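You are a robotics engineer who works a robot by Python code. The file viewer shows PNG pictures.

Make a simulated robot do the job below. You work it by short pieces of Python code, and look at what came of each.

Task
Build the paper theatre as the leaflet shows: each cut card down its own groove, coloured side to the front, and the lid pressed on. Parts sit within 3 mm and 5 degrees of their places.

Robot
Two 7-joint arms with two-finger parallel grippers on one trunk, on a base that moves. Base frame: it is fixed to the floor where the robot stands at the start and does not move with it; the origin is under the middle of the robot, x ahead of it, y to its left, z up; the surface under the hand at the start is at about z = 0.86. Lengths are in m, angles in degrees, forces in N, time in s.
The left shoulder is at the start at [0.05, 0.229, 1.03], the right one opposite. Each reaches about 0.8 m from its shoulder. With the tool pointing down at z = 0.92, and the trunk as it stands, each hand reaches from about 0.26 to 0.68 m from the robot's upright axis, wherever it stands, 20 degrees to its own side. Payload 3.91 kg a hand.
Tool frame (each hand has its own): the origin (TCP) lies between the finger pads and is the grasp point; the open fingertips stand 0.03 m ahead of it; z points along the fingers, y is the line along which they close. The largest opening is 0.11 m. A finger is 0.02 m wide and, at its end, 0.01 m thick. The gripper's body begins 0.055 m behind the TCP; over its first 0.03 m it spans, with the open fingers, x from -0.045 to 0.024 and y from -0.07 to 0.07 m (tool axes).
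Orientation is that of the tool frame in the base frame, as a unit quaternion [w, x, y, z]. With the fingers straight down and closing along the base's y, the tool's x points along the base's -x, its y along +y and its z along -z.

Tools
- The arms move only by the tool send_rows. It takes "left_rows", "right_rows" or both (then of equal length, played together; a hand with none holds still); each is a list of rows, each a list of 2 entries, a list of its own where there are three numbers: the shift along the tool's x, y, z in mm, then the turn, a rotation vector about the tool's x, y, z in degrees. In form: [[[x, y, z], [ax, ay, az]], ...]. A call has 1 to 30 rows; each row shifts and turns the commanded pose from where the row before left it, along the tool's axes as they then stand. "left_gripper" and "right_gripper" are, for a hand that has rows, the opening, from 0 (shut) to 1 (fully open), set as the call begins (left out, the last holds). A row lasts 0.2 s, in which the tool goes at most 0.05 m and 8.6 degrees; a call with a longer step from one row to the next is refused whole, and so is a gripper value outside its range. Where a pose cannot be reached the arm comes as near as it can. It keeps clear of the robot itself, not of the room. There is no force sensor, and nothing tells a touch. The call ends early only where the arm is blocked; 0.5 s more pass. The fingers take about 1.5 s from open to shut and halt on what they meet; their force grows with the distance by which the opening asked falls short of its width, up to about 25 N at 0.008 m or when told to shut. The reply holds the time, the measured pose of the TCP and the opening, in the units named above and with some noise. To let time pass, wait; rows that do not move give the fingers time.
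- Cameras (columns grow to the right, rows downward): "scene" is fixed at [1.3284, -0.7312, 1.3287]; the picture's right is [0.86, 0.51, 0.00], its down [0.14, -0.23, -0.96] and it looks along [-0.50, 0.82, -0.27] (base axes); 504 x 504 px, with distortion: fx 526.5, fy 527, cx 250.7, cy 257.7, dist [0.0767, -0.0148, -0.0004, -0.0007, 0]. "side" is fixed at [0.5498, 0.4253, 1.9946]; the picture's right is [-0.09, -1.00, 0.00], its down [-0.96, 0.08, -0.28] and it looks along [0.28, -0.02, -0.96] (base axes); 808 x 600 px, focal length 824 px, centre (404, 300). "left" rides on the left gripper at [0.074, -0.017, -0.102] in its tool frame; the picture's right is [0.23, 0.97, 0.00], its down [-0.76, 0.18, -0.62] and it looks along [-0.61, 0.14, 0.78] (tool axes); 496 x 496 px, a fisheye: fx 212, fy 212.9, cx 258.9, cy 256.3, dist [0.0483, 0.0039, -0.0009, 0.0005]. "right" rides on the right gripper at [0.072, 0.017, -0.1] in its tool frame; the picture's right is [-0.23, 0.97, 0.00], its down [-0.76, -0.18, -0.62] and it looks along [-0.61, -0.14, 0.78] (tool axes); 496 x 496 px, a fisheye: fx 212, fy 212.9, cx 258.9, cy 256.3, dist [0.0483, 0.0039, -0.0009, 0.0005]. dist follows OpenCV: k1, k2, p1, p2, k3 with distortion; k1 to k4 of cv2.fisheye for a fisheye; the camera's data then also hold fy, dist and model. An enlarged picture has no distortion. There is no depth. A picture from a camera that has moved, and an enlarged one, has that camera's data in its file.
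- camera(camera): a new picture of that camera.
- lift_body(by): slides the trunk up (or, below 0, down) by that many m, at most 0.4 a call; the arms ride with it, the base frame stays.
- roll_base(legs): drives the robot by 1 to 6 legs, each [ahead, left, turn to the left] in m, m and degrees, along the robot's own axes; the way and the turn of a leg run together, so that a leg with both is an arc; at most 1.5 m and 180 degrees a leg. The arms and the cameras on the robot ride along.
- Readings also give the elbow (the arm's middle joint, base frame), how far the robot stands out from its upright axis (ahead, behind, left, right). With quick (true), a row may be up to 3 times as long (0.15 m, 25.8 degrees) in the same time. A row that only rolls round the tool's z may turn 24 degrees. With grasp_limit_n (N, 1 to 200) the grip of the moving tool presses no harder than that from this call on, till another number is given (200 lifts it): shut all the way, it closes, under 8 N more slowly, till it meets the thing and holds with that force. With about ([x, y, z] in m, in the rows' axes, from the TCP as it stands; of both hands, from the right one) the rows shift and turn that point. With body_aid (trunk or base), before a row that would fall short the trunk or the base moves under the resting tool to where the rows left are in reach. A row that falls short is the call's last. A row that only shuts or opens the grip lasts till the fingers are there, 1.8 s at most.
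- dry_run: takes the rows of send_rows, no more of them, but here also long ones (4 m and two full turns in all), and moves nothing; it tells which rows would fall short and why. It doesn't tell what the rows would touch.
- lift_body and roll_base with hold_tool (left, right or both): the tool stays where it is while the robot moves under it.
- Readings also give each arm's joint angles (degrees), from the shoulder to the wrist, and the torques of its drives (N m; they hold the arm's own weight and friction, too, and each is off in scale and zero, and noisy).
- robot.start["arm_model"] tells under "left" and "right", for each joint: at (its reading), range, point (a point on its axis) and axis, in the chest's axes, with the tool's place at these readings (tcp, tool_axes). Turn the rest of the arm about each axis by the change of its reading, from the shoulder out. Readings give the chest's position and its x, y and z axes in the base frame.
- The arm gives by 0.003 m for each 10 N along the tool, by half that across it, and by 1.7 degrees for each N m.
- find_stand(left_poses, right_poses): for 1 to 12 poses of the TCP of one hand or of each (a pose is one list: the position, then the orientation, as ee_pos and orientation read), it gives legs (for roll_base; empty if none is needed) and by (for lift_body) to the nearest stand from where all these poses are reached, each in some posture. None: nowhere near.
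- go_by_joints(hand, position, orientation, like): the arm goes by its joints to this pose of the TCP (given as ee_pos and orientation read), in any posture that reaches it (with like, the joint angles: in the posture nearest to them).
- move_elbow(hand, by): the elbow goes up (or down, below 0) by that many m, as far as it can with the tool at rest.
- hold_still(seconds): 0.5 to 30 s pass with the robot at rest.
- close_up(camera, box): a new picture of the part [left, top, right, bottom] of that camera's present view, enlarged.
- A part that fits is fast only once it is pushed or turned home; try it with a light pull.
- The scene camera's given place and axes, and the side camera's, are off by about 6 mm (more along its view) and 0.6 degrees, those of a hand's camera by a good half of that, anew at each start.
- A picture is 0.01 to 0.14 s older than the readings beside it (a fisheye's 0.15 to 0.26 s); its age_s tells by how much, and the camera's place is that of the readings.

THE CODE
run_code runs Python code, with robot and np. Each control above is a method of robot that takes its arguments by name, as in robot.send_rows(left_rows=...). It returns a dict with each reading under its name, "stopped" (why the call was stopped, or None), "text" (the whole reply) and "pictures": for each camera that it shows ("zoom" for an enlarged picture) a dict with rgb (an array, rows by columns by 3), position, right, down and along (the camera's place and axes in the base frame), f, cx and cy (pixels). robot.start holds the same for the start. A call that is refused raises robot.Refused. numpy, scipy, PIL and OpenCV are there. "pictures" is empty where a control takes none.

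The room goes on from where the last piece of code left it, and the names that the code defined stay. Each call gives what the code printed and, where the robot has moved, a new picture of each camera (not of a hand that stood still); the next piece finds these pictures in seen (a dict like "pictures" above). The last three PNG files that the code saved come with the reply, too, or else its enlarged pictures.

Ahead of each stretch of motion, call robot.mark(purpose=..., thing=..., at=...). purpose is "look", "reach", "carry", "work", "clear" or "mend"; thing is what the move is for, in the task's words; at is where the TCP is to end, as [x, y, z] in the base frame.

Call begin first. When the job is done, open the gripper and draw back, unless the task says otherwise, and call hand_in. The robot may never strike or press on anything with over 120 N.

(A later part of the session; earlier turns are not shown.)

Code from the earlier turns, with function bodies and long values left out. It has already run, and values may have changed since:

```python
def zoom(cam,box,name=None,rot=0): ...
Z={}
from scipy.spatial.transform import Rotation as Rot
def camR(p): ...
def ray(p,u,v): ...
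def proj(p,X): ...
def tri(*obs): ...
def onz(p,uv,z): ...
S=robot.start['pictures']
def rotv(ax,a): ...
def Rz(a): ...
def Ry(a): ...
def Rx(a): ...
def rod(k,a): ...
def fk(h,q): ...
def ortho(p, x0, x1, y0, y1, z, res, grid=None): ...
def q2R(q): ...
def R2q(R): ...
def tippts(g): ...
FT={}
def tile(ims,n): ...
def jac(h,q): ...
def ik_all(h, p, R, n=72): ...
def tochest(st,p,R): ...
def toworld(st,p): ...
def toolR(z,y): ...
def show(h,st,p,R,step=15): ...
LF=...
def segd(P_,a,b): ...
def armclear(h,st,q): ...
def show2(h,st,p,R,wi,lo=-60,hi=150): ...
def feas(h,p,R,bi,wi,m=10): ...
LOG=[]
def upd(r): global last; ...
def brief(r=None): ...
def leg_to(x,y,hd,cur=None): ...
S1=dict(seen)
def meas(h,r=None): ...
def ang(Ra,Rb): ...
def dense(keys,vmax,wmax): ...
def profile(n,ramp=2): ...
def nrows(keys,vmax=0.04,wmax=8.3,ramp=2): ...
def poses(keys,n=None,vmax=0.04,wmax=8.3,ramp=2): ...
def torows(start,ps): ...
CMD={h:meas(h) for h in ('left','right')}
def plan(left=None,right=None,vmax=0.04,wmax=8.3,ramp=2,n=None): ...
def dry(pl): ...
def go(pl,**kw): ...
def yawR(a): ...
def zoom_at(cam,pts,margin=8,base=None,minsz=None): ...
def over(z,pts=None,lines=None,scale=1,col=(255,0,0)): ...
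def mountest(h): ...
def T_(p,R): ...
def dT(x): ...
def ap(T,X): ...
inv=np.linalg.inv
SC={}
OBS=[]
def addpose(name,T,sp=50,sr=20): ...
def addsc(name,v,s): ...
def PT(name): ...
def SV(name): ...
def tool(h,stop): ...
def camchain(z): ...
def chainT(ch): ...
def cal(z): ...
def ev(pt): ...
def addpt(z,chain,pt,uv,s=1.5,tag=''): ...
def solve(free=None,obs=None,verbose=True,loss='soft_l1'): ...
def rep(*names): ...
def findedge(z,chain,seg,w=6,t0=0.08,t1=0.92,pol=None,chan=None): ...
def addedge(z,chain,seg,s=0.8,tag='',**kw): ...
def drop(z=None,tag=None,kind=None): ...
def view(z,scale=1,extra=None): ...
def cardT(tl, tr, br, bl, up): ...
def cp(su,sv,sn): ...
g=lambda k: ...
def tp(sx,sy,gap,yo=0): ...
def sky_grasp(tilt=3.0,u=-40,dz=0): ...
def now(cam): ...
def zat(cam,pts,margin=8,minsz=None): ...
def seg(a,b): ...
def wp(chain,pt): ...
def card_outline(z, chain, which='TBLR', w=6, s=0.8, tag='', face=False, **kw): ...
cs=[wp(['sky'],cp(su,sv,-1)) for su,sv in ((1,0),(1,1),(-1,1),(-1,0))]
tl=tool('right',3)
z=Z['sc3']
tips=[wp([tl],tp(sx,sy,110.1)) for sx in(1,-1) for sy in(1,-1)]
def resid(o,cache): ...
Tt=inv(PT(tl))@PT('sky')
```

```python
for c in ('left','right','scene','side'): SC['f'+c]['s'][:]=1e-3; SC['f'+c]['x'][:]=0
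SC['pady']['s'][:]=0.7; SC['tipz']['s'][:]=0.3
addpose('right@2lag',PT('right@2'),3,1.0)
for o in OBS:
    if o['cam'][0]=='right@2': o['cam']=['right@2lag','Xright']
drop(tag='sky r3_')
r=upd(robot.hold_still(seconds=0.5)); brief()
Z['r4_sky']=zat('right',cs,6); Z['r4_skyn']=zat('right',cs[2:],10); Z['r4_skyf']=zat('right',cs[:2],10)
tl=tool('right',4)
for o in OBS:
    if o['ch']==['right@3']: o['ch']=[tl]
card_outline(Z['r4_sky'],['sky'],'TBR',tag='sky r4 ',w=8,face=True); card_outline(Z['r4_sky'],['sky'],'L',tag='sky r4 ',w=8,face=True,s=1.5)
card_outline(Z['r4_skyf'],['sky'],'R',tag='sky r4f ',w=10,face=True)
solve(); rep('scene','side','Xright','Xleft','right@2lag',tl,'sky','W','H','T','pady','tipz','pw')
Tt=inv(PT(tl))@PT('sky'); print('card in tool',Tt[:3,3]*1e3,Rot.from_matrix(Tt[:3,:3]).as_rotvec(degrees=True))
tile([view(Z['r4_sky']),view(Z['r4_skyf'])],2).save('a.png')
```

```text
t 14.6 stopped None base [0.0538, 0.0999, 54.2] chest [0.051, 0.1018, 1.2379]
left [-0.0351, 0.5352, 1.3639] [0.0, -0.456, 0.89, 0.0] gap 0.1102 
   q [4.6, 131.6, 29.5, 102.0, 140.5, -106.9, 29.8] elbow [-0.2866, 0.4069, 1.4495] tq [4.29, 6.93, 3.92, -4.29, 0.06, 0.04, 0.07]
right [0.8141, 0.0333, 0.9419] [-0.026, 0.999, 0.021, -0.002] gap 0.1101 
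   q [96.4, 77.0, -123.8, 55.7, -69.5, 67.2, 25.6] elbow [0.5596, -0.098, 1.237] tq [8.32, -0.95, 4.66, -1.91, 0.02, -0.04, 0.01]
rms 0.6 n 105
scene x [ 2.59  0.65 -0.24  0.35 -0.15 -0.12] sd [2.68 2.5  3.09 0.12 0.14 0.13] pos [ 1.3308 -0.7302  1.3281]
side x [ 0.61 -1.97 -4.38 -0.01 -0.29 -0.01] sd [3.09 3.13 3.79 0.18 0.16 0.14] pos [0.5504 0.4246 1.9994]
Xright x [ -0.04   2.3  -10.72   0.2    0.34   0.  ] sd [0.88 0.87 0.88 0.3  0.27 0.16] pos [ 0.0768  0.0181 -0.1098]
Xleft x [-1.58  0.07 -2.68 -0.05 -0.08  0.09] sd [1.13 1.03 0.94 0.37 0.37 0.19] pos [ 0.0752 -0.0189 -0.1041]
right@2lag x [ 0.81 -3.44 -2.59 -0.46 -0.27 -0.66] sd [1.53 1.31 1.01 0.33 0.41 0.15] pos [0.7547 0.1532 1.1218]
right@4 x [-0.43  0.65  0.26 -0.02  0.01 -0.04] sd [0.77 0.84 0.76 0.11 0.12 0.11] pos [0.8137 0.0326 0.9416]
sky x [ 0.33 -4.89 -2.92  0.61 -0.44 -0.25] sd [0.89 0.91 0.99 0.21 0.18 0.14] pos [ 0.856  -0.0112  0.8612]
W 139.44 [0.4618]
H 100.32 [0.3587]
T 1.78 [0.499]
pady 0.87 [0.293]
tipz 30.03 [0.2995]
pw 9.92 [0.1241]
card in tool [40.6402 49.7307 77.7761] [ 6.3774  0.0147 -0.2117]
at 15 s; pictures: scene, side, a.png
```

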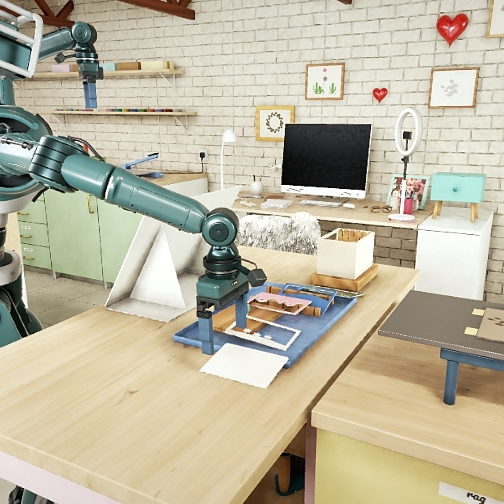

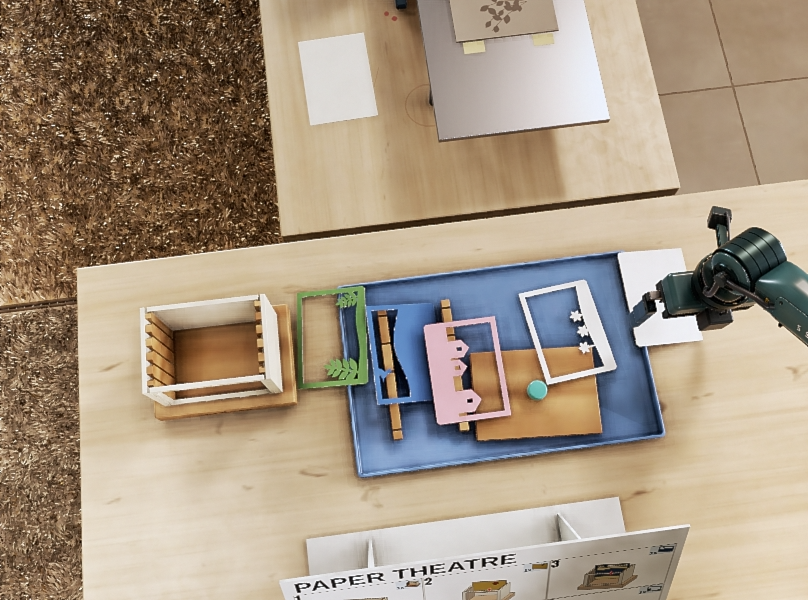

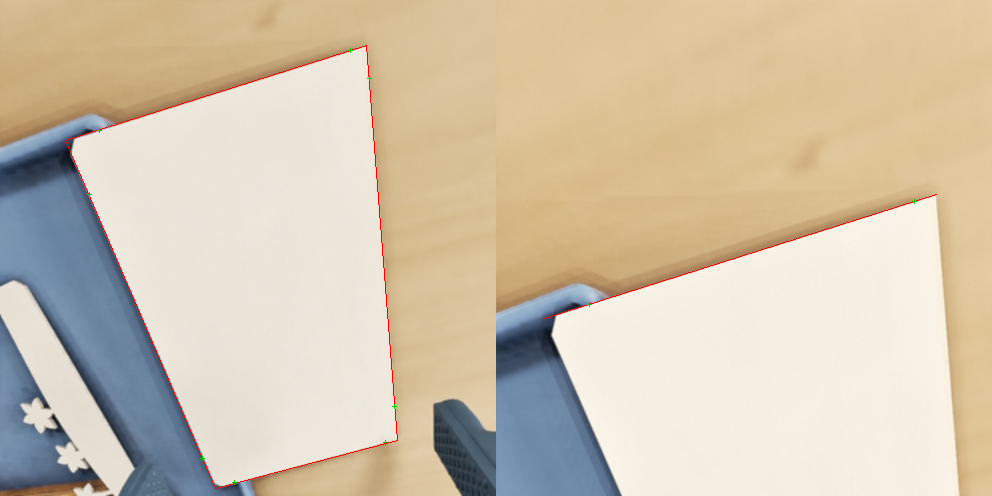

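```python
def rel(h,d=(0,0,0),rv=(0,0,0),base=None):
    p,R=base or CMD[h]; return p+R@np.array(d,float)*1e-3,R@Rot.from_rotvec(np.radians(rv)).as_matrix()
def settle(pl,k=1): return {h:ps+[ps[-1]]*k for h,ps in pl.items()}
robot.mark(purpose='reach',thing='yellow sky card',at=rel('right',(0,0,48.4))[0].round(3).tolist())
pl={'right':[rel('right',(0,0,z)) for z in (6,18,30,39,44,47,48.4,48.4)]}
go(pl); brief()
tl=tool('right',len(LOG)-1); tips=[wp([tl],tp(sx,sy,110.1)) for sx in(1,-1) for sy in(1,-1)]
Z['sc5']=zat('scene',[tips[0],tips[2]],6,minsz=84); view(Z['sc5'],2).save('a.png')
a=zat('right',[tips[0],tips[2]],minsz=80); b=zat('right',[tips[1],tips[3]],minsz=80); tile([view(b),view(a)],2).save('b.png')
```

```text
right meas-cmd mm [-1.1 -1.   0.1] deg [-0.02  0.17  0.21]
t 16.4 stopped None base [0.0538, 0.0999, 54.2] chest [0.0509, 0.1018, 1.2379]
left [-0.0352, 0.5352, 1.3639] [0.0, -0.456, 0.89, 0.0] gap 0.1102 
   q [4.6, 131.6, 29.5, 102.0, 140.5, -106.9, 29.8] elbow [-0.2866, 0.4069, 1.4495] tq [4.22, 7.05, 3.97, -4.22, 0.03, 0.04, 0.06]
right [0.8117, 0.034, 0.8931] [-0.026, 0.999, 0.021, -0.002] gap 0.1101 
   q [86.3, 72.8, -123.5, 50.9, -62.3, 60.4, 22.4] elbow [0.5658, -0.0754, 1.2218] tq [8.09, 0.62, 4.16, -2.82, 0.09, -0.12, 0.0]
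at 16 s; pictures: scene, right, side, a.png, b.png
```

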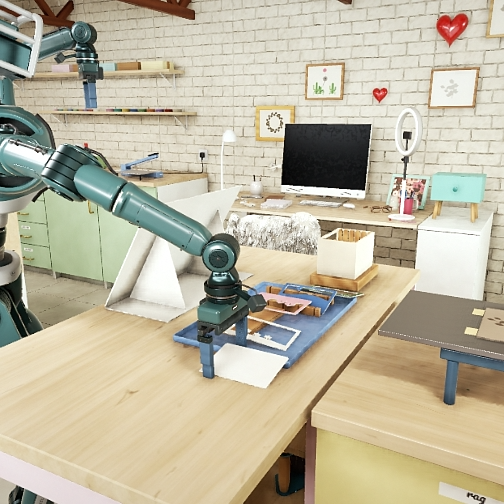

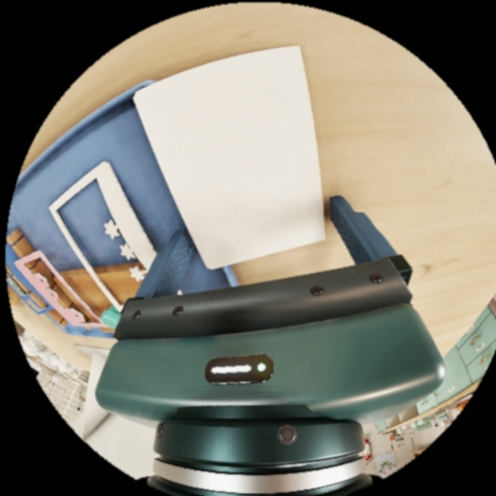

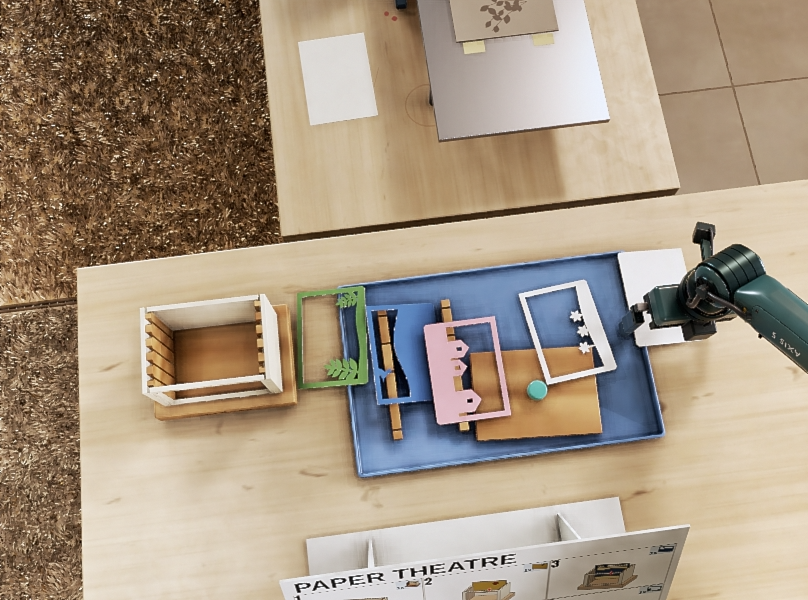

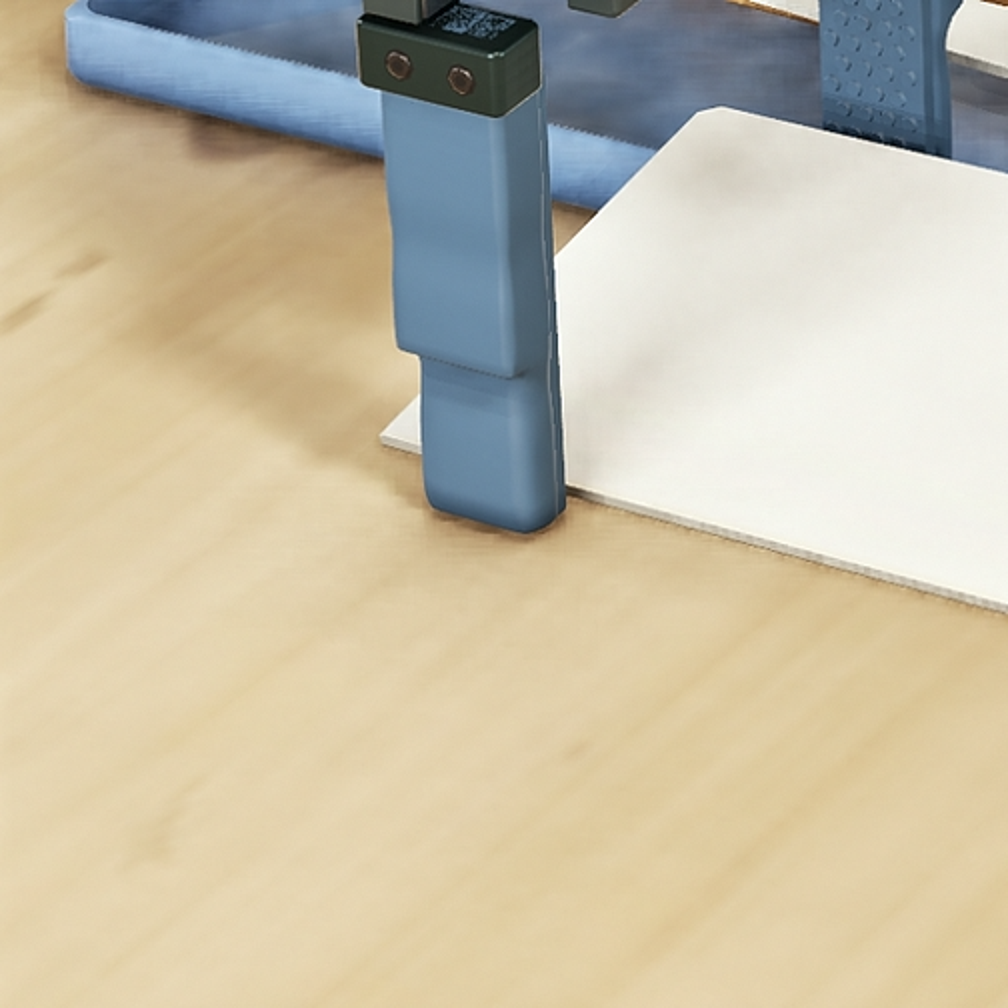

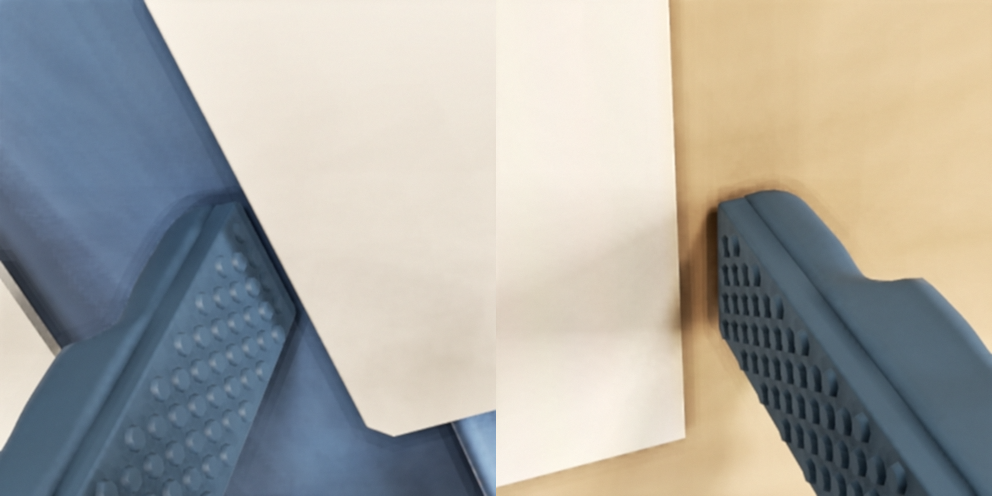

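```python
Z['r5_sky']=zat('right',cs,6); Z['r5_skyn']=zat('right',cs[2:]+tips,6)
z=Z['sc5']
addpt(z,[tl],tp(1,1,110.1),(568/2,512/2),1.5,'sc5 tip')
addedge(z,[tl],seg(tp(1,1,110.1),lambda:[SV('pw'),55.05+SV('pady'),0]),tag='sc5 pad',w=4)
addedge(z,[tl],seg(lambda:[-SV('pw'),-55.05-SV('pady'),15],lambda:[-SV('pw'),-55.05-SV('pady'),-20]),tag='sc5 pad',w=4)
card_outline(z,['sky'],'TBL',tag='sky sc5 ',face=True,w=4)
addpt(z,['sky'],cp(-1,0,-1),(380/2,435/2),1,'sky sc5 c'); addpt(z,['sky'],cp(-1,0,1),(381/2,445/2),1,'sky sc5 c')
card_outline(Z['r5_sky'],['sky'],tag='sky r5 ',w=6,face=True); card_outline(Z['r5_skyn'],['sky'],'TBL',tag='sky r5n ',w=6,face=True)
solve(); rep('Xright',tl,'sky','W','H','T','pady','tipz','pw')
Tt=inv(PT(tl))@PT('sky'); print('card in tool',Tt[:3,3]*1e3,Rot.from_matrix(Tt[:3,:3]).as_rotvec(degrees=True))
print('card corners at finger (tool)',ap(Tt,np.array([[-40,0,-SV('T')/2],[-40,0,SV('T')/2]])*1e-3)*1e3)
tile([view(Z['sc5']),view(Z['r5_skyn'])],2).save('a.png')
```

```text
rms 1.45 n 120
  big sky r5n B [-11.3 -11.5]
  big sky r5n L [2.1 0.7]
Xright x [ -0.56   2.5  -11.23   0.2    0.51   0.06] sd [0.76 0.75 0.69 0.25 0.23 0.15] pos [ 0.0771  0.0176 -0.1103]
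right@5 x [ 0.42 -0.71 -0.79 -0.    0.01 -0.04] sd [0.64 0.72 0.74 0.11 0.11 0.09] pos [0.8121 0.0347 0.8939]
sky x [ 0.23 -4.08 -2.59  0.59 -0.43 -0.25] sd [0.71 0.76 0.83 0.16 0.15 0.12] pos [ 0.856  -0.012   0.8608]
W 139.49 [0.4159]
H 100.61 [0.3157]
T 1.85 [0.3144]
pady 1.04 [0.2419]
tipz 30.04 [0.2997]
pw 9.93 [0.1131]
card in tool [41.9228 50.1448 30.4395] [ 6.3459  0.0307 -0.2133]
card corners at finger (tool) [[ 1.9228 50.3947 29.5476]
 [ 1.9234 50.1898 31.3907]]
at 16 s; pictures: a.png
```

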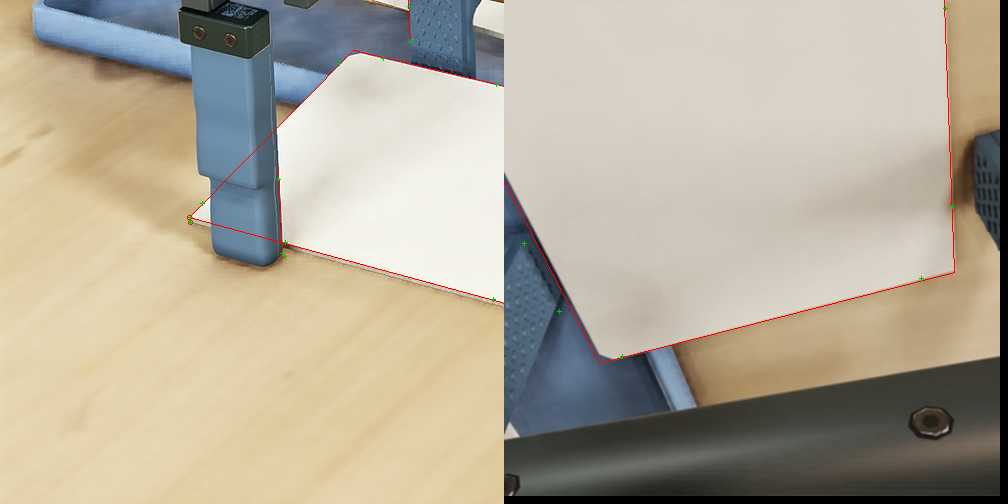

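```python
drop(tag='sky r5n B'); drop(tag='sky r5n L')
def jac_w(h,r=None):
    r=r or last; q=np.array(r[h+'_joint angles']); J=jac(h,q)[3]; Rb=Rz(r['robot x, y, heading'][2]); return np.vstack([Rb@J[:3],Rb@J[3:]])
t0=np.array(last['right_joint torques']); print('torque per N upward on the tip',-jac_w('right')[2].round(2))
go({'right':[rel('right',(0,0,z)) for z in (0.6,1.0)]}); brief(); print(np.array(last['right_joint torques'])-t0)
```

```text
torque per N upward on the tip [-0.34 -0.03 -0.2   0.12 -0.01  0.    0.  ]
right meas-cmd mm [ 0.8 -0.1  0.8] deg [-0.25  0.05  0.21]
t 17.5 stopped None base [0.0539, 0.0999, 54.2] chest [0.0509, 0.1019, 1.2379]
left [-0.0353, 0.5353, 1.3638] [0.0, -0.456, 0.89, 0.0] gap 0.1102 
   q [4.6, 131.6, 29.5, 102.0, 140.5, -106.9, 29.8] elbow [-0.2866, 0.4069, 1.4495] tq [4.35, 6.99, 3.67, -4.03, 0.03, 0.01, 0.02]
right [0.8136, 0.0349, 0.8928] [-0.024, 0.999, 0.021, -0.001] gap 0.11 
   q [86.1, 72.5, -123.4, 50.5, -62.2, 60.3, 22.3] elbow [0.5628, -0.0749, 1.2186] tq [8.1, 1.49, 3.54, -2.39, 0.07, 0.11, 0.04]
[ 0.01  0.87 -0.62  0.43 -0.02  0.23  0.04]
at 18 s; pictures: scene, side
```

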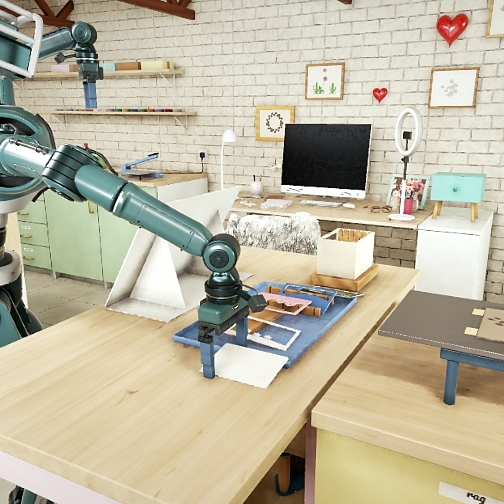

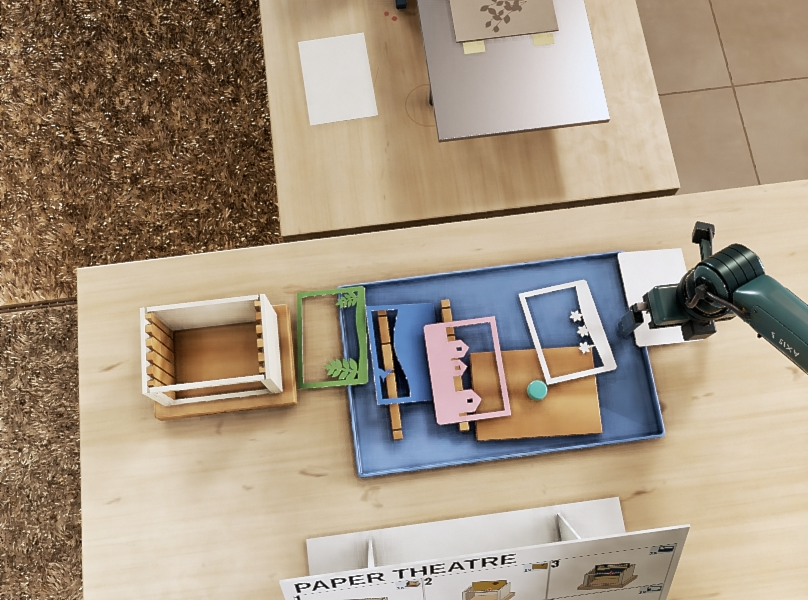

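```python
go({'right':[CMD['right']]},right_gripper=0.0,grasp_limit_n=6); brief()
tl=tool('right',len(LOG)-1); tips=[wp([tl],tp(sx,sy,100)) for sx in(1,-1) for sy in(1,-1)]
z=zat('scene',[tips[0],tips[2]],6,minsz=84); view(z,2).save('a.png')
a=zat('right',[tips[0],tips[2]],minsz=80); b=zat('right',[tips[1],tips[3]],minsz=80); tile([view(b),view(a)],2).save('b.png')
```

```text
right meas-cmd mm [-0.9 -1.8  1.2] deg [-0.37  0.05 -0.02]
t 18.9 stopped None base [0.0539, 0.0999, 54.2] chest [0.051, 0.1018, 1.2379]
left [-0.0351, 0.5352, 1.3639] [0.0, -0.456, 0.89, 0.0] gap 0.1102 
   q [4.6, 131.6, 29.5, 102.0, 140.5, -106.9, 29.8] elbow [-0.2866, 0.4069, 1.4495] tq [4.25, 7.17, 3.85, -4.27, 0.03, 0.01, 0.06]
right [0.8119, 0.0332, 0.8932] [-0.023, 1.0, 0.019, -0.001] gap 0.0987 
   q [86.2, 72.7, -123.5, 50.9, -62.5, 60.3, 22.7] elbow [0.5641, -0.0763, 1.2202] tq [7.89, 1.33, 4.16, -2.82, 0.15, -0.1, -0.03]
at 19 s; pictures: scene, right, side, a.png, b.png
```

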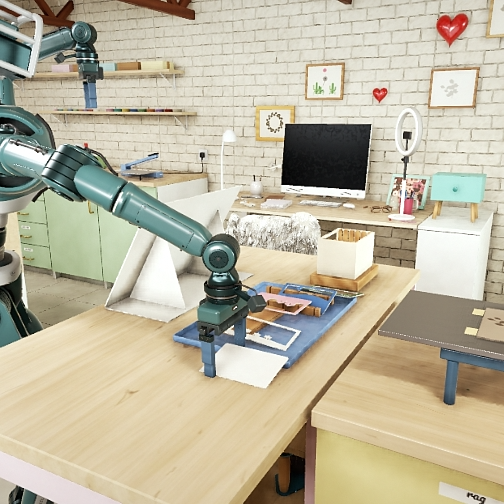

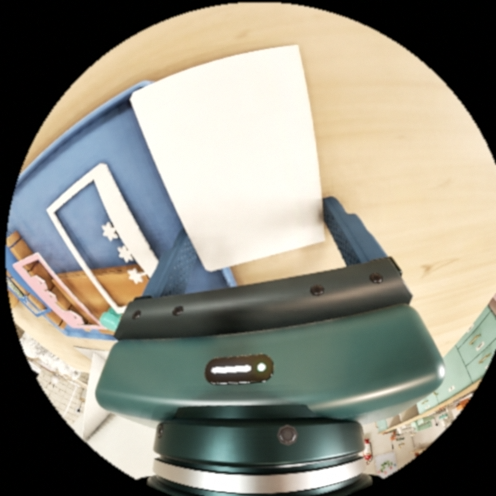

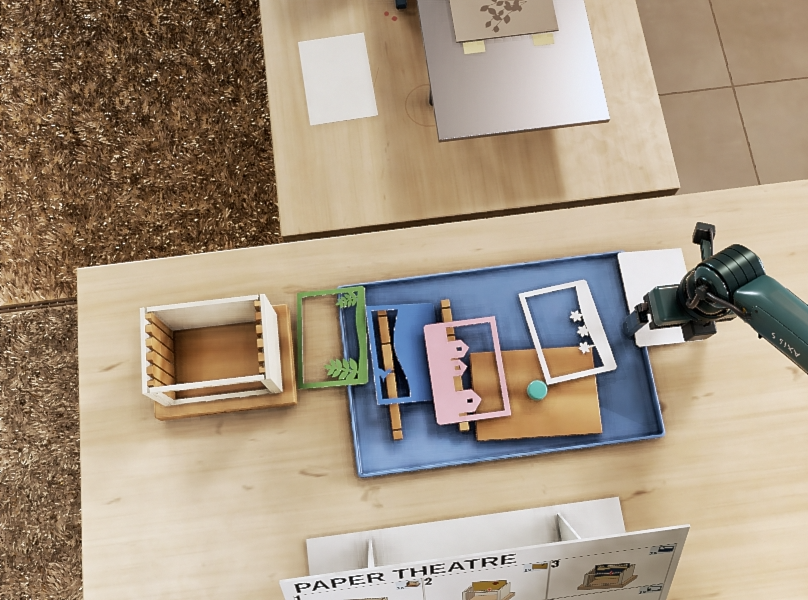

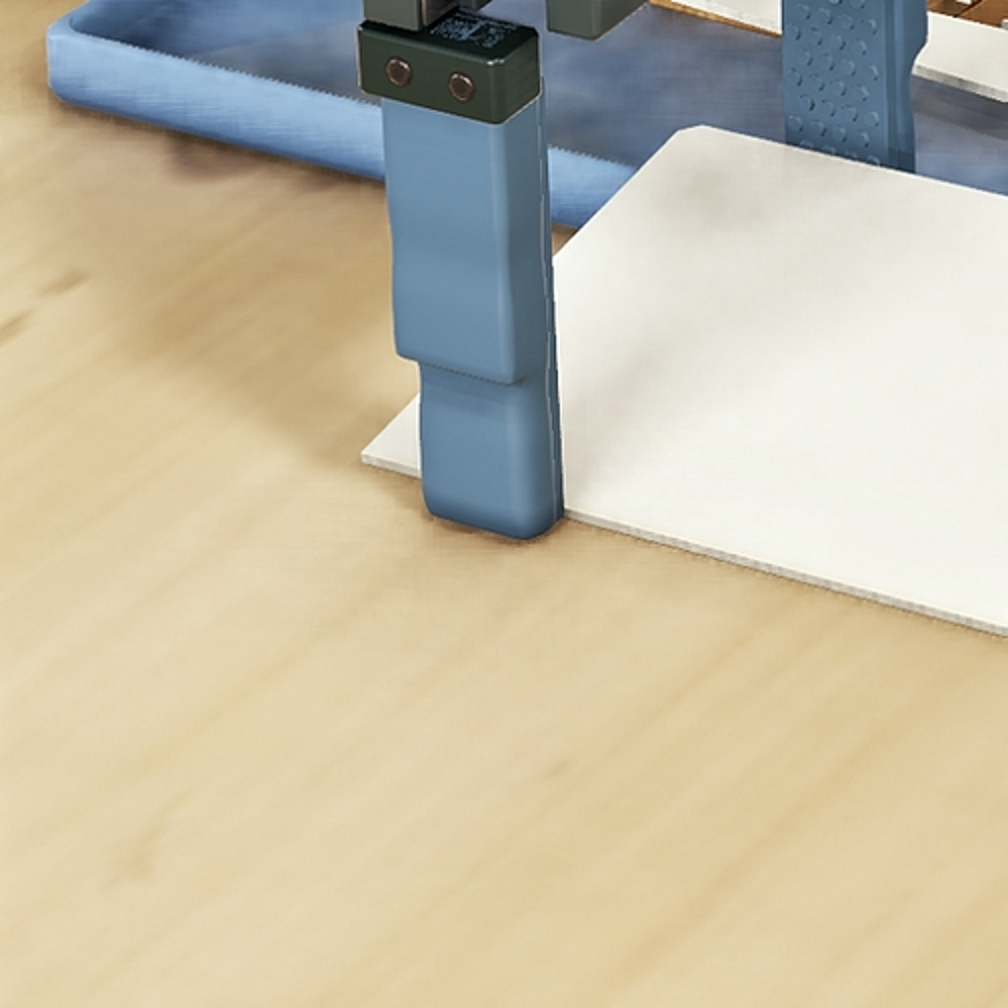

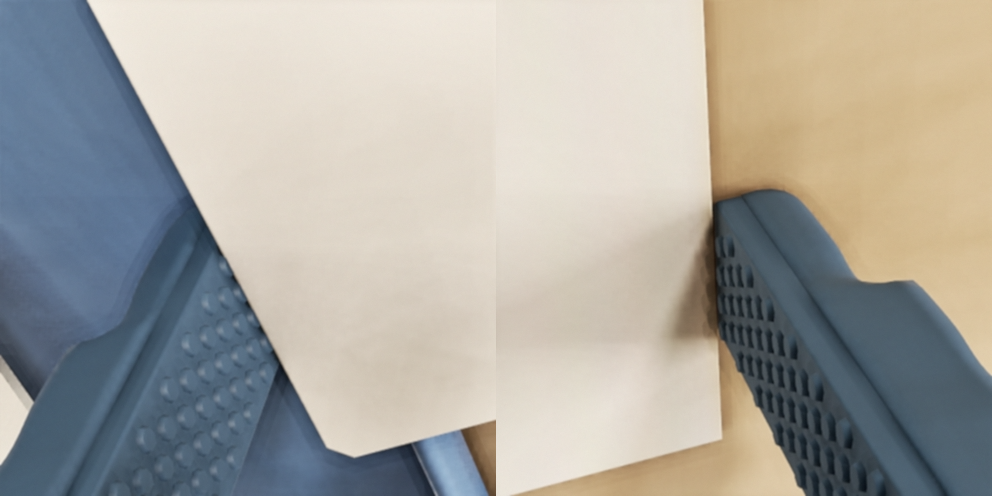

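```python
ref=zat('right',[tips[0],tips[2]],minsz=80); zc0=zat('right',cs,8)
robot.mark(purpose='carry',thing='yellow sky card',at=(CMD['right'][0]+[0,0,0.03]).round(3).tolist())
p,R=CMD['right']
go({'right':[(p+[0,0,z*1e-3],R) for z in (2,7,15,23,28,30,30)]}); brief()
tl=tool('right',len(LOG)-1); tips=[wp([tl],tp(sx,sy,100)) for sx in(1,-1) for sy in(1,-1)]
z=zat('scene',[tips[0],tips[2]],6,minsz=84); view(z,2).save('a.png')
a=zat('right',[tips[0],tips[2]],minsz=80); tile([view(ref),view(a)],2).save('b.png')
```

```text
right meas-cmd mm [ 1.1 -1.   1.1] deg [-0.37  0.05 -0.13]
t 20.4 stopped None base [0.0538, 0.0999, 54.2] chest [0.0509, 0.1018, 1.2379]
left [-0.0352, 0.5352, 1.3639] [0.0, -0.456, 0.89, 0.0] gap 0.1102 
   q [4.6, 131.6, 29.5, 102.0, 140.5, -106.9, 29.8] elbow [-0.2866, 0.4069, 1.4495] tq [4.46, 7.05, 3.87, -4.2, 0.05, 0.02, 0.04]
right [0.8139, 0.034, 0.9231] [-0.023, 1.0, 0.018, -0.001] gap 0.0987 
   q [91.9, 75.5, -122.6, 54.0, -67.5, 64.7, 25.0] elbow [0.5628, -0.0921, 1.2312] tq [8.45, -0.17, 4.53, -2.08, 0.04, 0.0, 0.0]
at 20 s; pictures: scene, right, side, a.png, b.png
```

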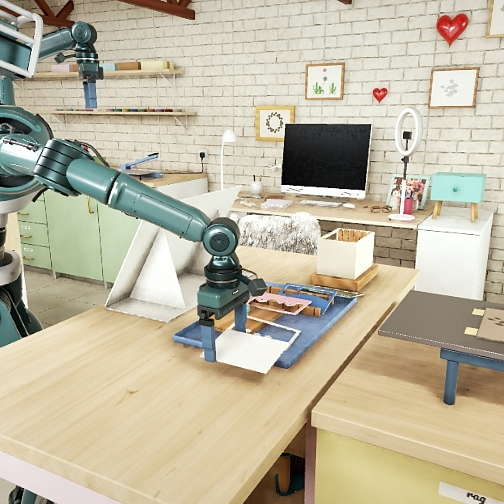

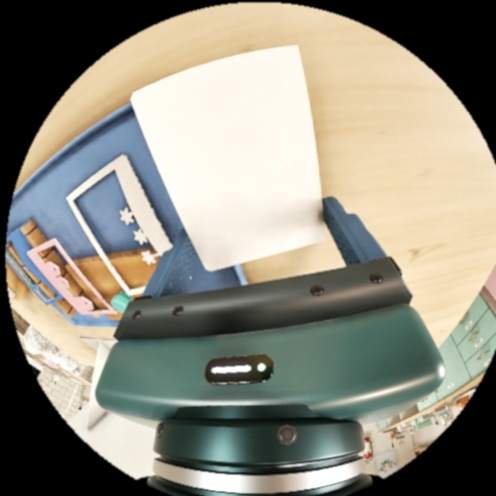

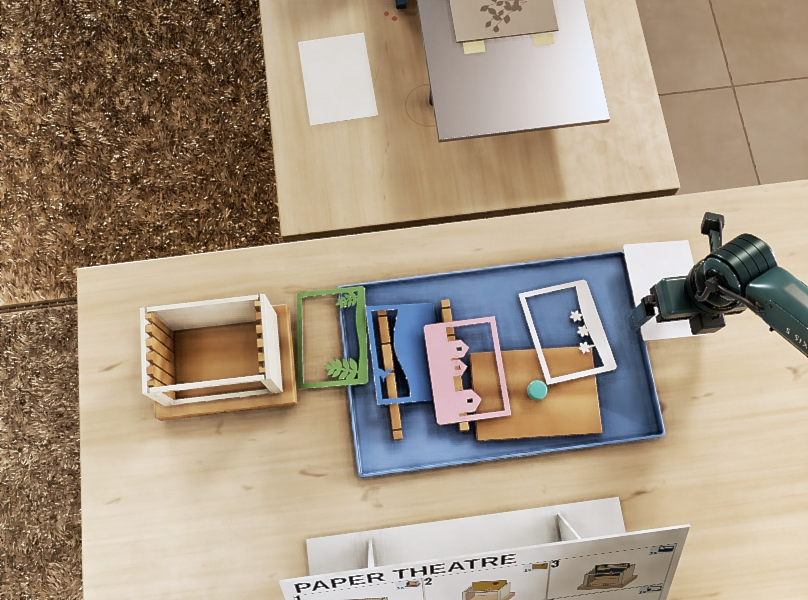

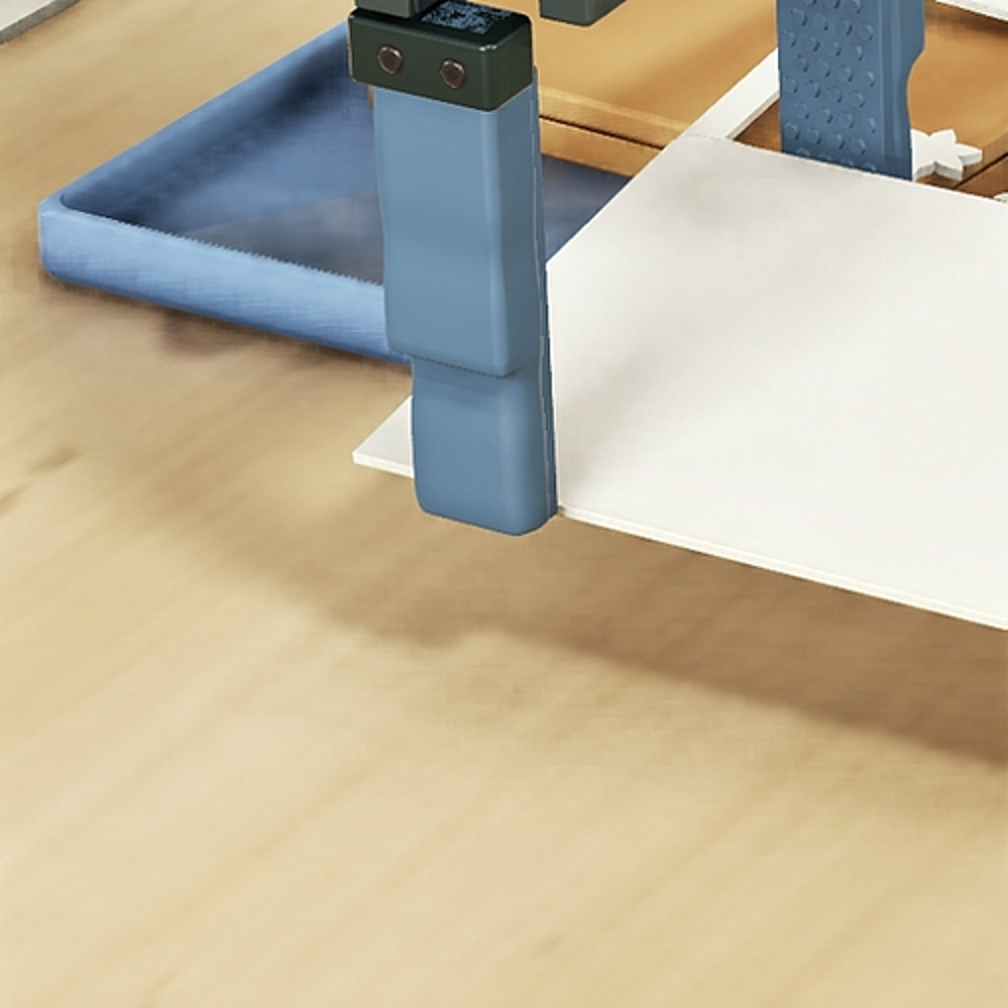

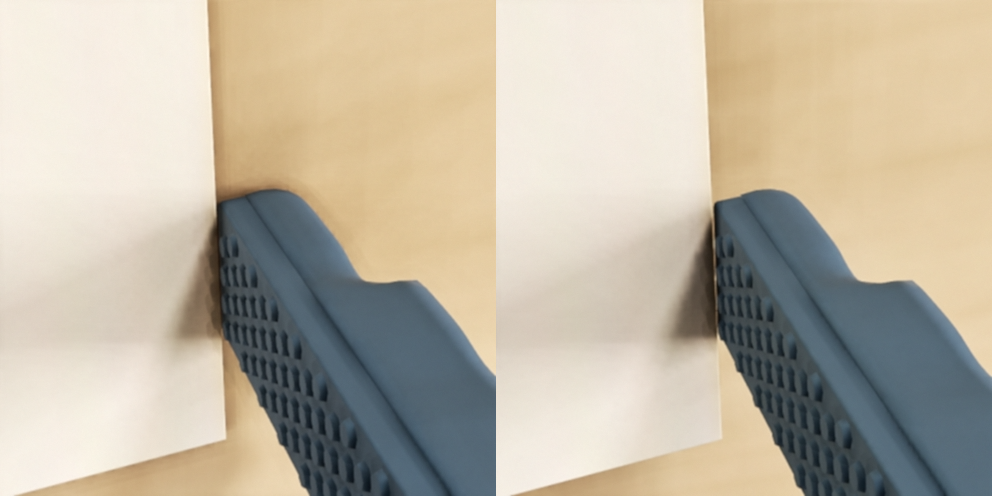

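```python
addpose('sky_inR',inv(PT('right@5'))@PT('sky'),3,2)
ch=[tl,'sky_inR']; cs=[wp(ch,cp(su,sv,-1)) for su,sv in ((1,0),(1,1),(-1,1),(-1,0))]
Z['r8']=zat('right',cs,8); Z['sc8']=zat('scene',cs+tips,6)
card_outline(Z['r8'],ch,tag='skyR r8 ',face=True,w=8); card_outline(Z['sc8'],ch,'TR',tag='skyR sc8 ',w=4)
solve(free=['sky_inR',tl]); rep('sky_inR'); print(Rot.from_matrix(PT('sky_inR')[:3,:3]).as_rotvec(degrees=True))
tile([view(Z['r8']),view(Z['sc8'])],2).save('a.png')
def stand(r=None):
    r=r or last; b=r['robot x, y, heading']; c=r['chest position']; return (c[0],c[1],b[2],c[2])
def chestT(st): return T_([st[0],st[1],st[3]],Rz(st[2]))
def pR(T): return T[:3,3].copy(),T[:3,:3].copy()
def HOcard(up,a=35,c=(0.38,0.12,-0.03),st=None):
    a=np.radians(a); v=np.array([0,np.sin(a),np.cos(a)]); zA=np.array([0,np.cos(a),-np.sin(a)]); n=-up*zA
    return chestT(st or stand())@T_(np.array(c)+0.05*v,np.array([np.cross(v,n),v,n]).T)
def pinch(up,depth=9,u=0):      # left tool in the card's frame
    return T_(np.array([u,30-depth,0])*1e-3,toolR([0,-1,0],[0,0,-up]))
Tc=HOcard(-1); TA=Tc@inv(PT('sky_inR')); TB=Tc@pinch(-1)
st=stand(); print('A',pR(TA)); show2('right',st,*pR(TA),1); print('B',pR(TB)); show2('left',st,*pR(TB),0,0,150)
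```

```text
rms 0.25 n 6
sky_inR x [ 0.07 -0.72 -1.18  0.24  0.05 -0.2 ] sd [0.25 0.29 0.54 0.42 0.3  0.16] pos [0.042  0.0496 0.0292]
[ 6.5904  0.0894 -0.4103]
A (array([0.217 , 0.5018, 1.2189]), array([[-0.5891, -0.3817, -0.7122],
       [-0.8081,  0.284 ,  0.5161],
       [ 0.0053,  0.8796, -0.4758]]))
   30 0 [ 141.    9. -140.  103.   54.   32.  159.] 7 0.187
   60 0 [ 122.   23. -116.  103.   -8.   22. -152.] 20 0.186
   90 0 [  97.   27.  -86.  103.  -62.   37. -112.] 41 0.09
   120 0 [  73.   20.  -57.  103.  -86.   60. -104.] 41 -0.008
   150 0 [  57.    3.  -34.  103. -104.   83. -106.] 26 0.014
B (array([0.1428, 0.504 , 1.2661]), array([[-0.585 , -0.6644,  0.4652],
       [-0.8111,  0.4792, -0.3355],
       [ 0.    , -0.5736, -0.8192]]))
   60 0 [ 160.   47. -144.  111.  160.  -64.   31.] 3 0.332
   60 1 [-20. 133.  36. 111. 160. -64.  31.] 4 0.332
   90 0 [125.  60. -97. 111. 136. -77.  53.] 28 0.332
   90 1 [-55. 120.  83. 111. 136. -77.  53.] 11 0.332
   120 0 [ 83.  52. -44. 111. 118. -97.  68.] 18 0.332
at 20 s; pictures: a.png
```

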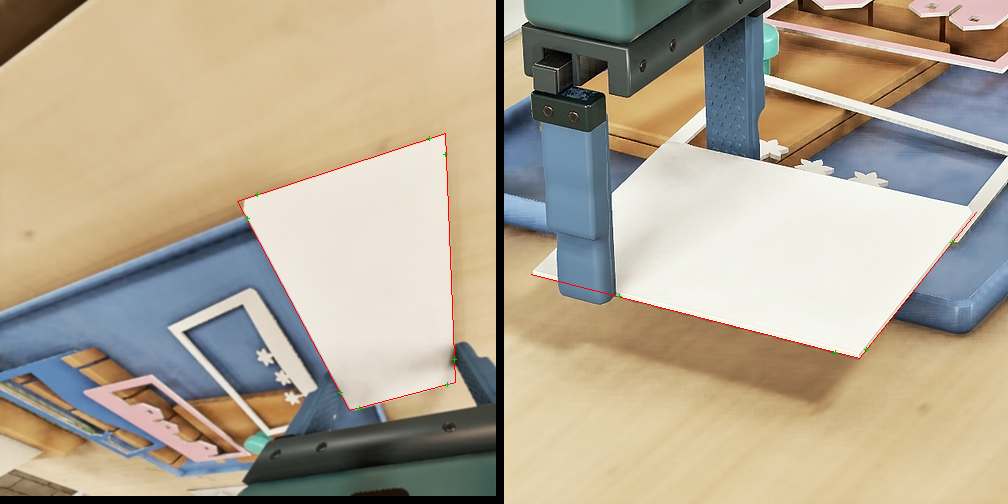

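```python
def boxpts(lo,hi,d=0.01):
    ax=[np.linspace(l,h_,max(2,int((h_-l)/d)+1)) for l,h_ in zip(lo,hi)]; G=np.stack(np.meshgrid(*ax,indexing='ij'),-1).reshape(-1,3)
    return G[((np.abs(G-lo)<1e-9)|(np.abs(G-hi)<1e-9)).any(1)]
def handpts(gap,h='left'):
    g=gap/2; s=-1 if h=='left' else 1
    return np.vstack([boxpts([-.01,g,0.002],[.01,g+.01,.03],.005),boxpts([-.01,-g-.01,0.002],[.01,-g,.03],.005),boxpts([-.01,g,-.055],[.01,g+.015,0.002],.005),boxpts([-.01,-g-.015,-.055],[.01,-g,0.002],.005),
      boxpts([-.045,-.07,-.11],[.024,.07,-.055]),boxpts([-.045,-.045,-.23],[.045,.045,-.11]),boxpts([.03,s*.017-.02,-.14],[.1,s*.017+.02,-.09])])
CARDP=boxpts([-.07,-.1,-.001],[.07,0,.001],.005)
from scipy.spatial import cKDTree
def mind(A,B): return cKDTree(A).query(B)[0].min()
def coarse(pl,k=2):
    n=len(list(pl.values())[0]); idx=sorted(set(list(range(k-1,n,k))+[n-1])); return {h:[ps[i] for i in idx] for h,ps in pl.items()}
def tiltR(yaw,t): return yawR(yaw)@Rx(-t)     # leans the fingers toward the tool's +y
Tc=HOcard(-1,40,(0.38,0.14,-0.03)); TA=Tc@inv(PT('sky_inR')); TB=Tc@pinch(-1,depth=-45)
show2('right',st,*pR(TA),1); show2('left',st,*pR(TB),0,0,150)
plA=plan(right=[([0.79,0.055,1.06],yawR(-62)),([0.68,0.25,1.24],yawR(10)),([0.44,0.46,1.28],tiltR(85,20)),pR(TA)],vmax=0.035,ramp=2)
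n=len(plA['right']); print(n)
plB=plan(left=[pR(TB)],n=n-14)
pl={'right':plA['right'],'left':[CMD['left']]*14+plB['left']}
def check(pl,cardinR,gapL,gapR):
    a=[];b=[];c=[]
    for (pr,Rr),(pl_,Rl) in zip(pl['right'],pl['left']):
        HR=ap(T_(pr,Rr),handpts(gapR,'right')); HL=ap(T_(pl_,Rl),handpts(gapL)); C=ap(T_(pr,Rr)@cardinR,CARDP)
        a.append(mind(HR,HL)); b.append(mind(C,HL)); c.append(mind(LF,np.vstack([HR,C])))
    print('hand-hand',np.round(min(a),3),'card-left',np.round(min(b),3),'leaflet',np.round(min(c),3))
check(pl,PT('sky_inR'),0.11,0.1); dry(coarse(pl))
```

```text
60 0 [ 122.   18. -113.   99.  -22.   26. -136.] 34 0.193
   90 0 [  98.   22.  -84.   99.  -66.   42. -107.] 45 0.1
   120 0 [  76.   14.  -57.   99.  -89.   65. -101.] 37 0.012
   150 0 [  60.   -1.  -35.   99. -108.   88. -104.] 22 0.034
   90 0 [ 142.   65. -114.  104.  146.  -82.   41.] 18 0.392
   90 1 [-38. 115.  66. 104. 146. -82.  41.] 18 0.392
   120 0 [ 90.  61. -47. 104. 128. -98.  59.] 17 0.392
33
hand-hand 0.041 card-left 0.054 leaflet 0.102
17 rows: every row is in reach
at 20 s; pictures: scene, side
```

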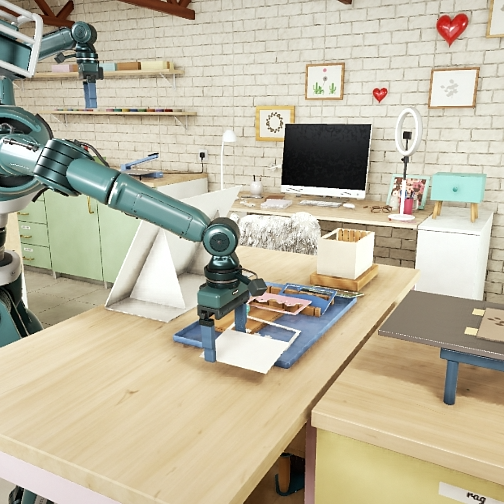

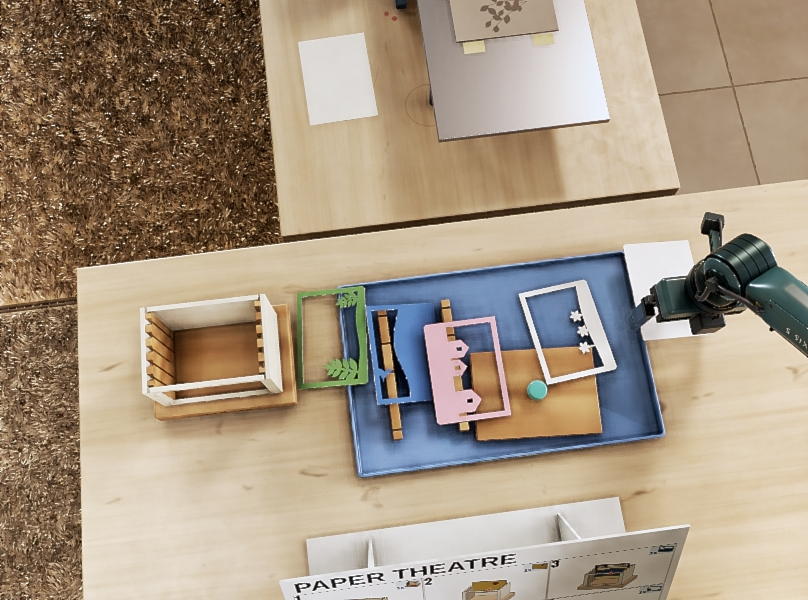

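```python
robot.mark(purpose='carry',thing='yellow sky card',at=TA[:3,3].round(3).tolist())
pl=plan(right=[([0.79,0.055,1.06],yawR(-58)),([0.71,0.20,1.21],yawR(-5))],vmax=0.035)
go(pl); print(last['right_finger_gap'],last['right_joint angles'],last['right_elbow'])
if last['right_finger_gap']>0.095 and not last['stopped']:
    pl=settle(plan(right=[([0.60,0.35,1.27],yawR(35)),([0.43,0.47,1.28],tiltR(88,20)),pR(TA)],left=[pR(TB)],vmax=0.035))
    check(pl,PT('sky_inR'),0.11,0.1)
    if dry(pl)['text']=='every row is in reach':
        go(pl,left_gripper=0.25)
brief()
```

```text
right meas-cmd mm [0.1 0.6 0.3] deg [ 0.08  0.08 -0.11]
0.0987 [123.8, 64.7, -108.7, 74.6, -79.6, 105.4, -21.8] [0.5624, -0.0498, 1.3162]
hand-hand 0.041 card-left 0.054 leaflet 0.112
24 rows: every row is in reach
left meas-cmd mm [0.3 1.5 0.4] deg [ 0.25  0.22 -0.06]
right meas-cmd mm [-0.5  0.7  3.6] deg [-0.    0.15  0.08]
t 29.3 stopped None base [0.0538, 0.0999, 54.2] chest [0.0526, 0.1015, 1.237]
left [0.0948, 0.5404, 1.3041] [0.155, -0.428, 0.838, -0.302] gap 0.0282 
   q [-20.0, 121.4, 40.9, 103.3, 156.5, -77.1, 30.7] elbow [-0.2694, 0.4871, 1.3962] tq [7.91, 7.51, 5.5, -3.17, 0.56, 0.36, 0.06]
right [0.1995, 0.5148, 1.2243] [-0.218, -0.398, 0.785, 0.422] gap 0.0987 
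   q [92.5, 20.4, -76.7, 98.8, -73.2, 48.0, -103.9] elbow [0.5143, 0.1942, 1.2544] tq [12.84, 0.76, 7.1, -0.82, 0.26, -0.8, 0.02]
at 29 s; pictures: scene, right, left, side
```

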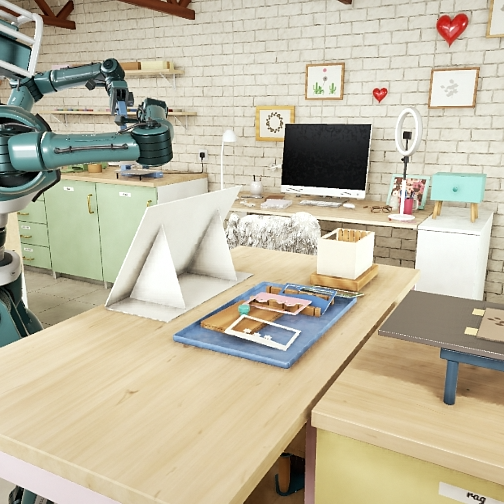

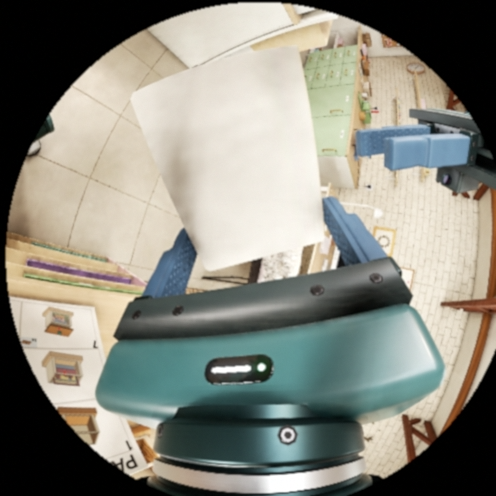

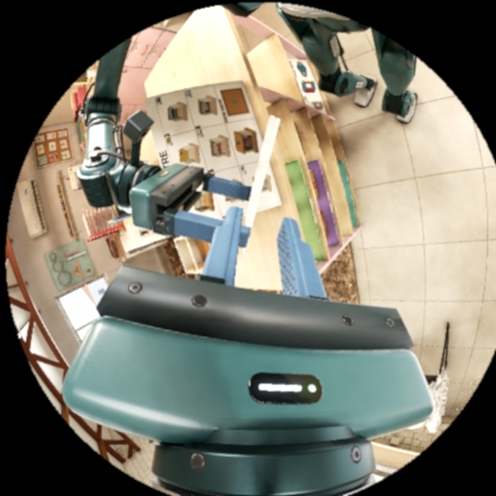

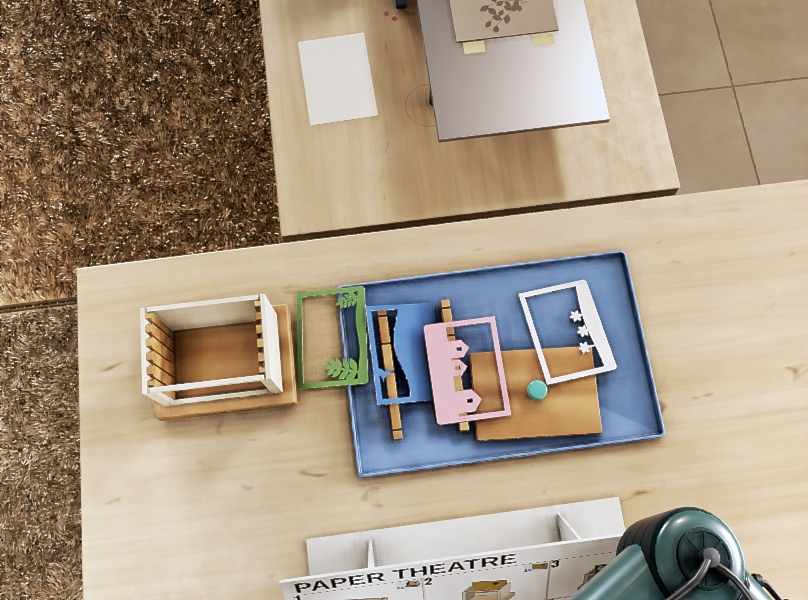

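```python
k=len(LOG)-1; tR=tool('right',k); tL=tool('left',k); ch=[tR,'sky_inR']; gL=last['left_finger_gap']*1e3
cs=[wp(ch,cp(su,sv,-1)) for su,sv in ((1,0),(1,1),(-1,1),(-1,0))]
tipsL=[wp([tL],tp(sx,sy,gL)) for sy in(1,-1) for sx in(1,-1)]
Z['l10a']=zat('left',cs[:2],10,minsz=70); Z['l10b']=zat('left',cs[2:]+tipsL,6,minsz=80); Z['r10a']=zat('right',tipsL,10,minsz=60); Z['r10b']=zat('right',cs,6)
ex=[cs+cs[:1],tipsL[:2],tipsL[2:]]
tile([view(Z['l10a'],extra=ex),view(Z['l10b'],extra=ex)],2).save('a.png'); tile([view(Z['r10a'],extra=ex),view(Z['r10b'],extra=ex)],2).save('b.png')
Tt=inv(PT(tL))@chainT(ch); print('card in left tool',Tt[:3,3]*1e3,Tt[:3,:3])
```

```text
card in left tool [ 1.1547 -2.4826 72.3821] [[ 1.     -0.0005  0.0038]
 [-0.0038  0.0036  1.    ]
 [-0.0005 -1.      0.0036]]
at 29 s; pictures: a.png, b.png
```

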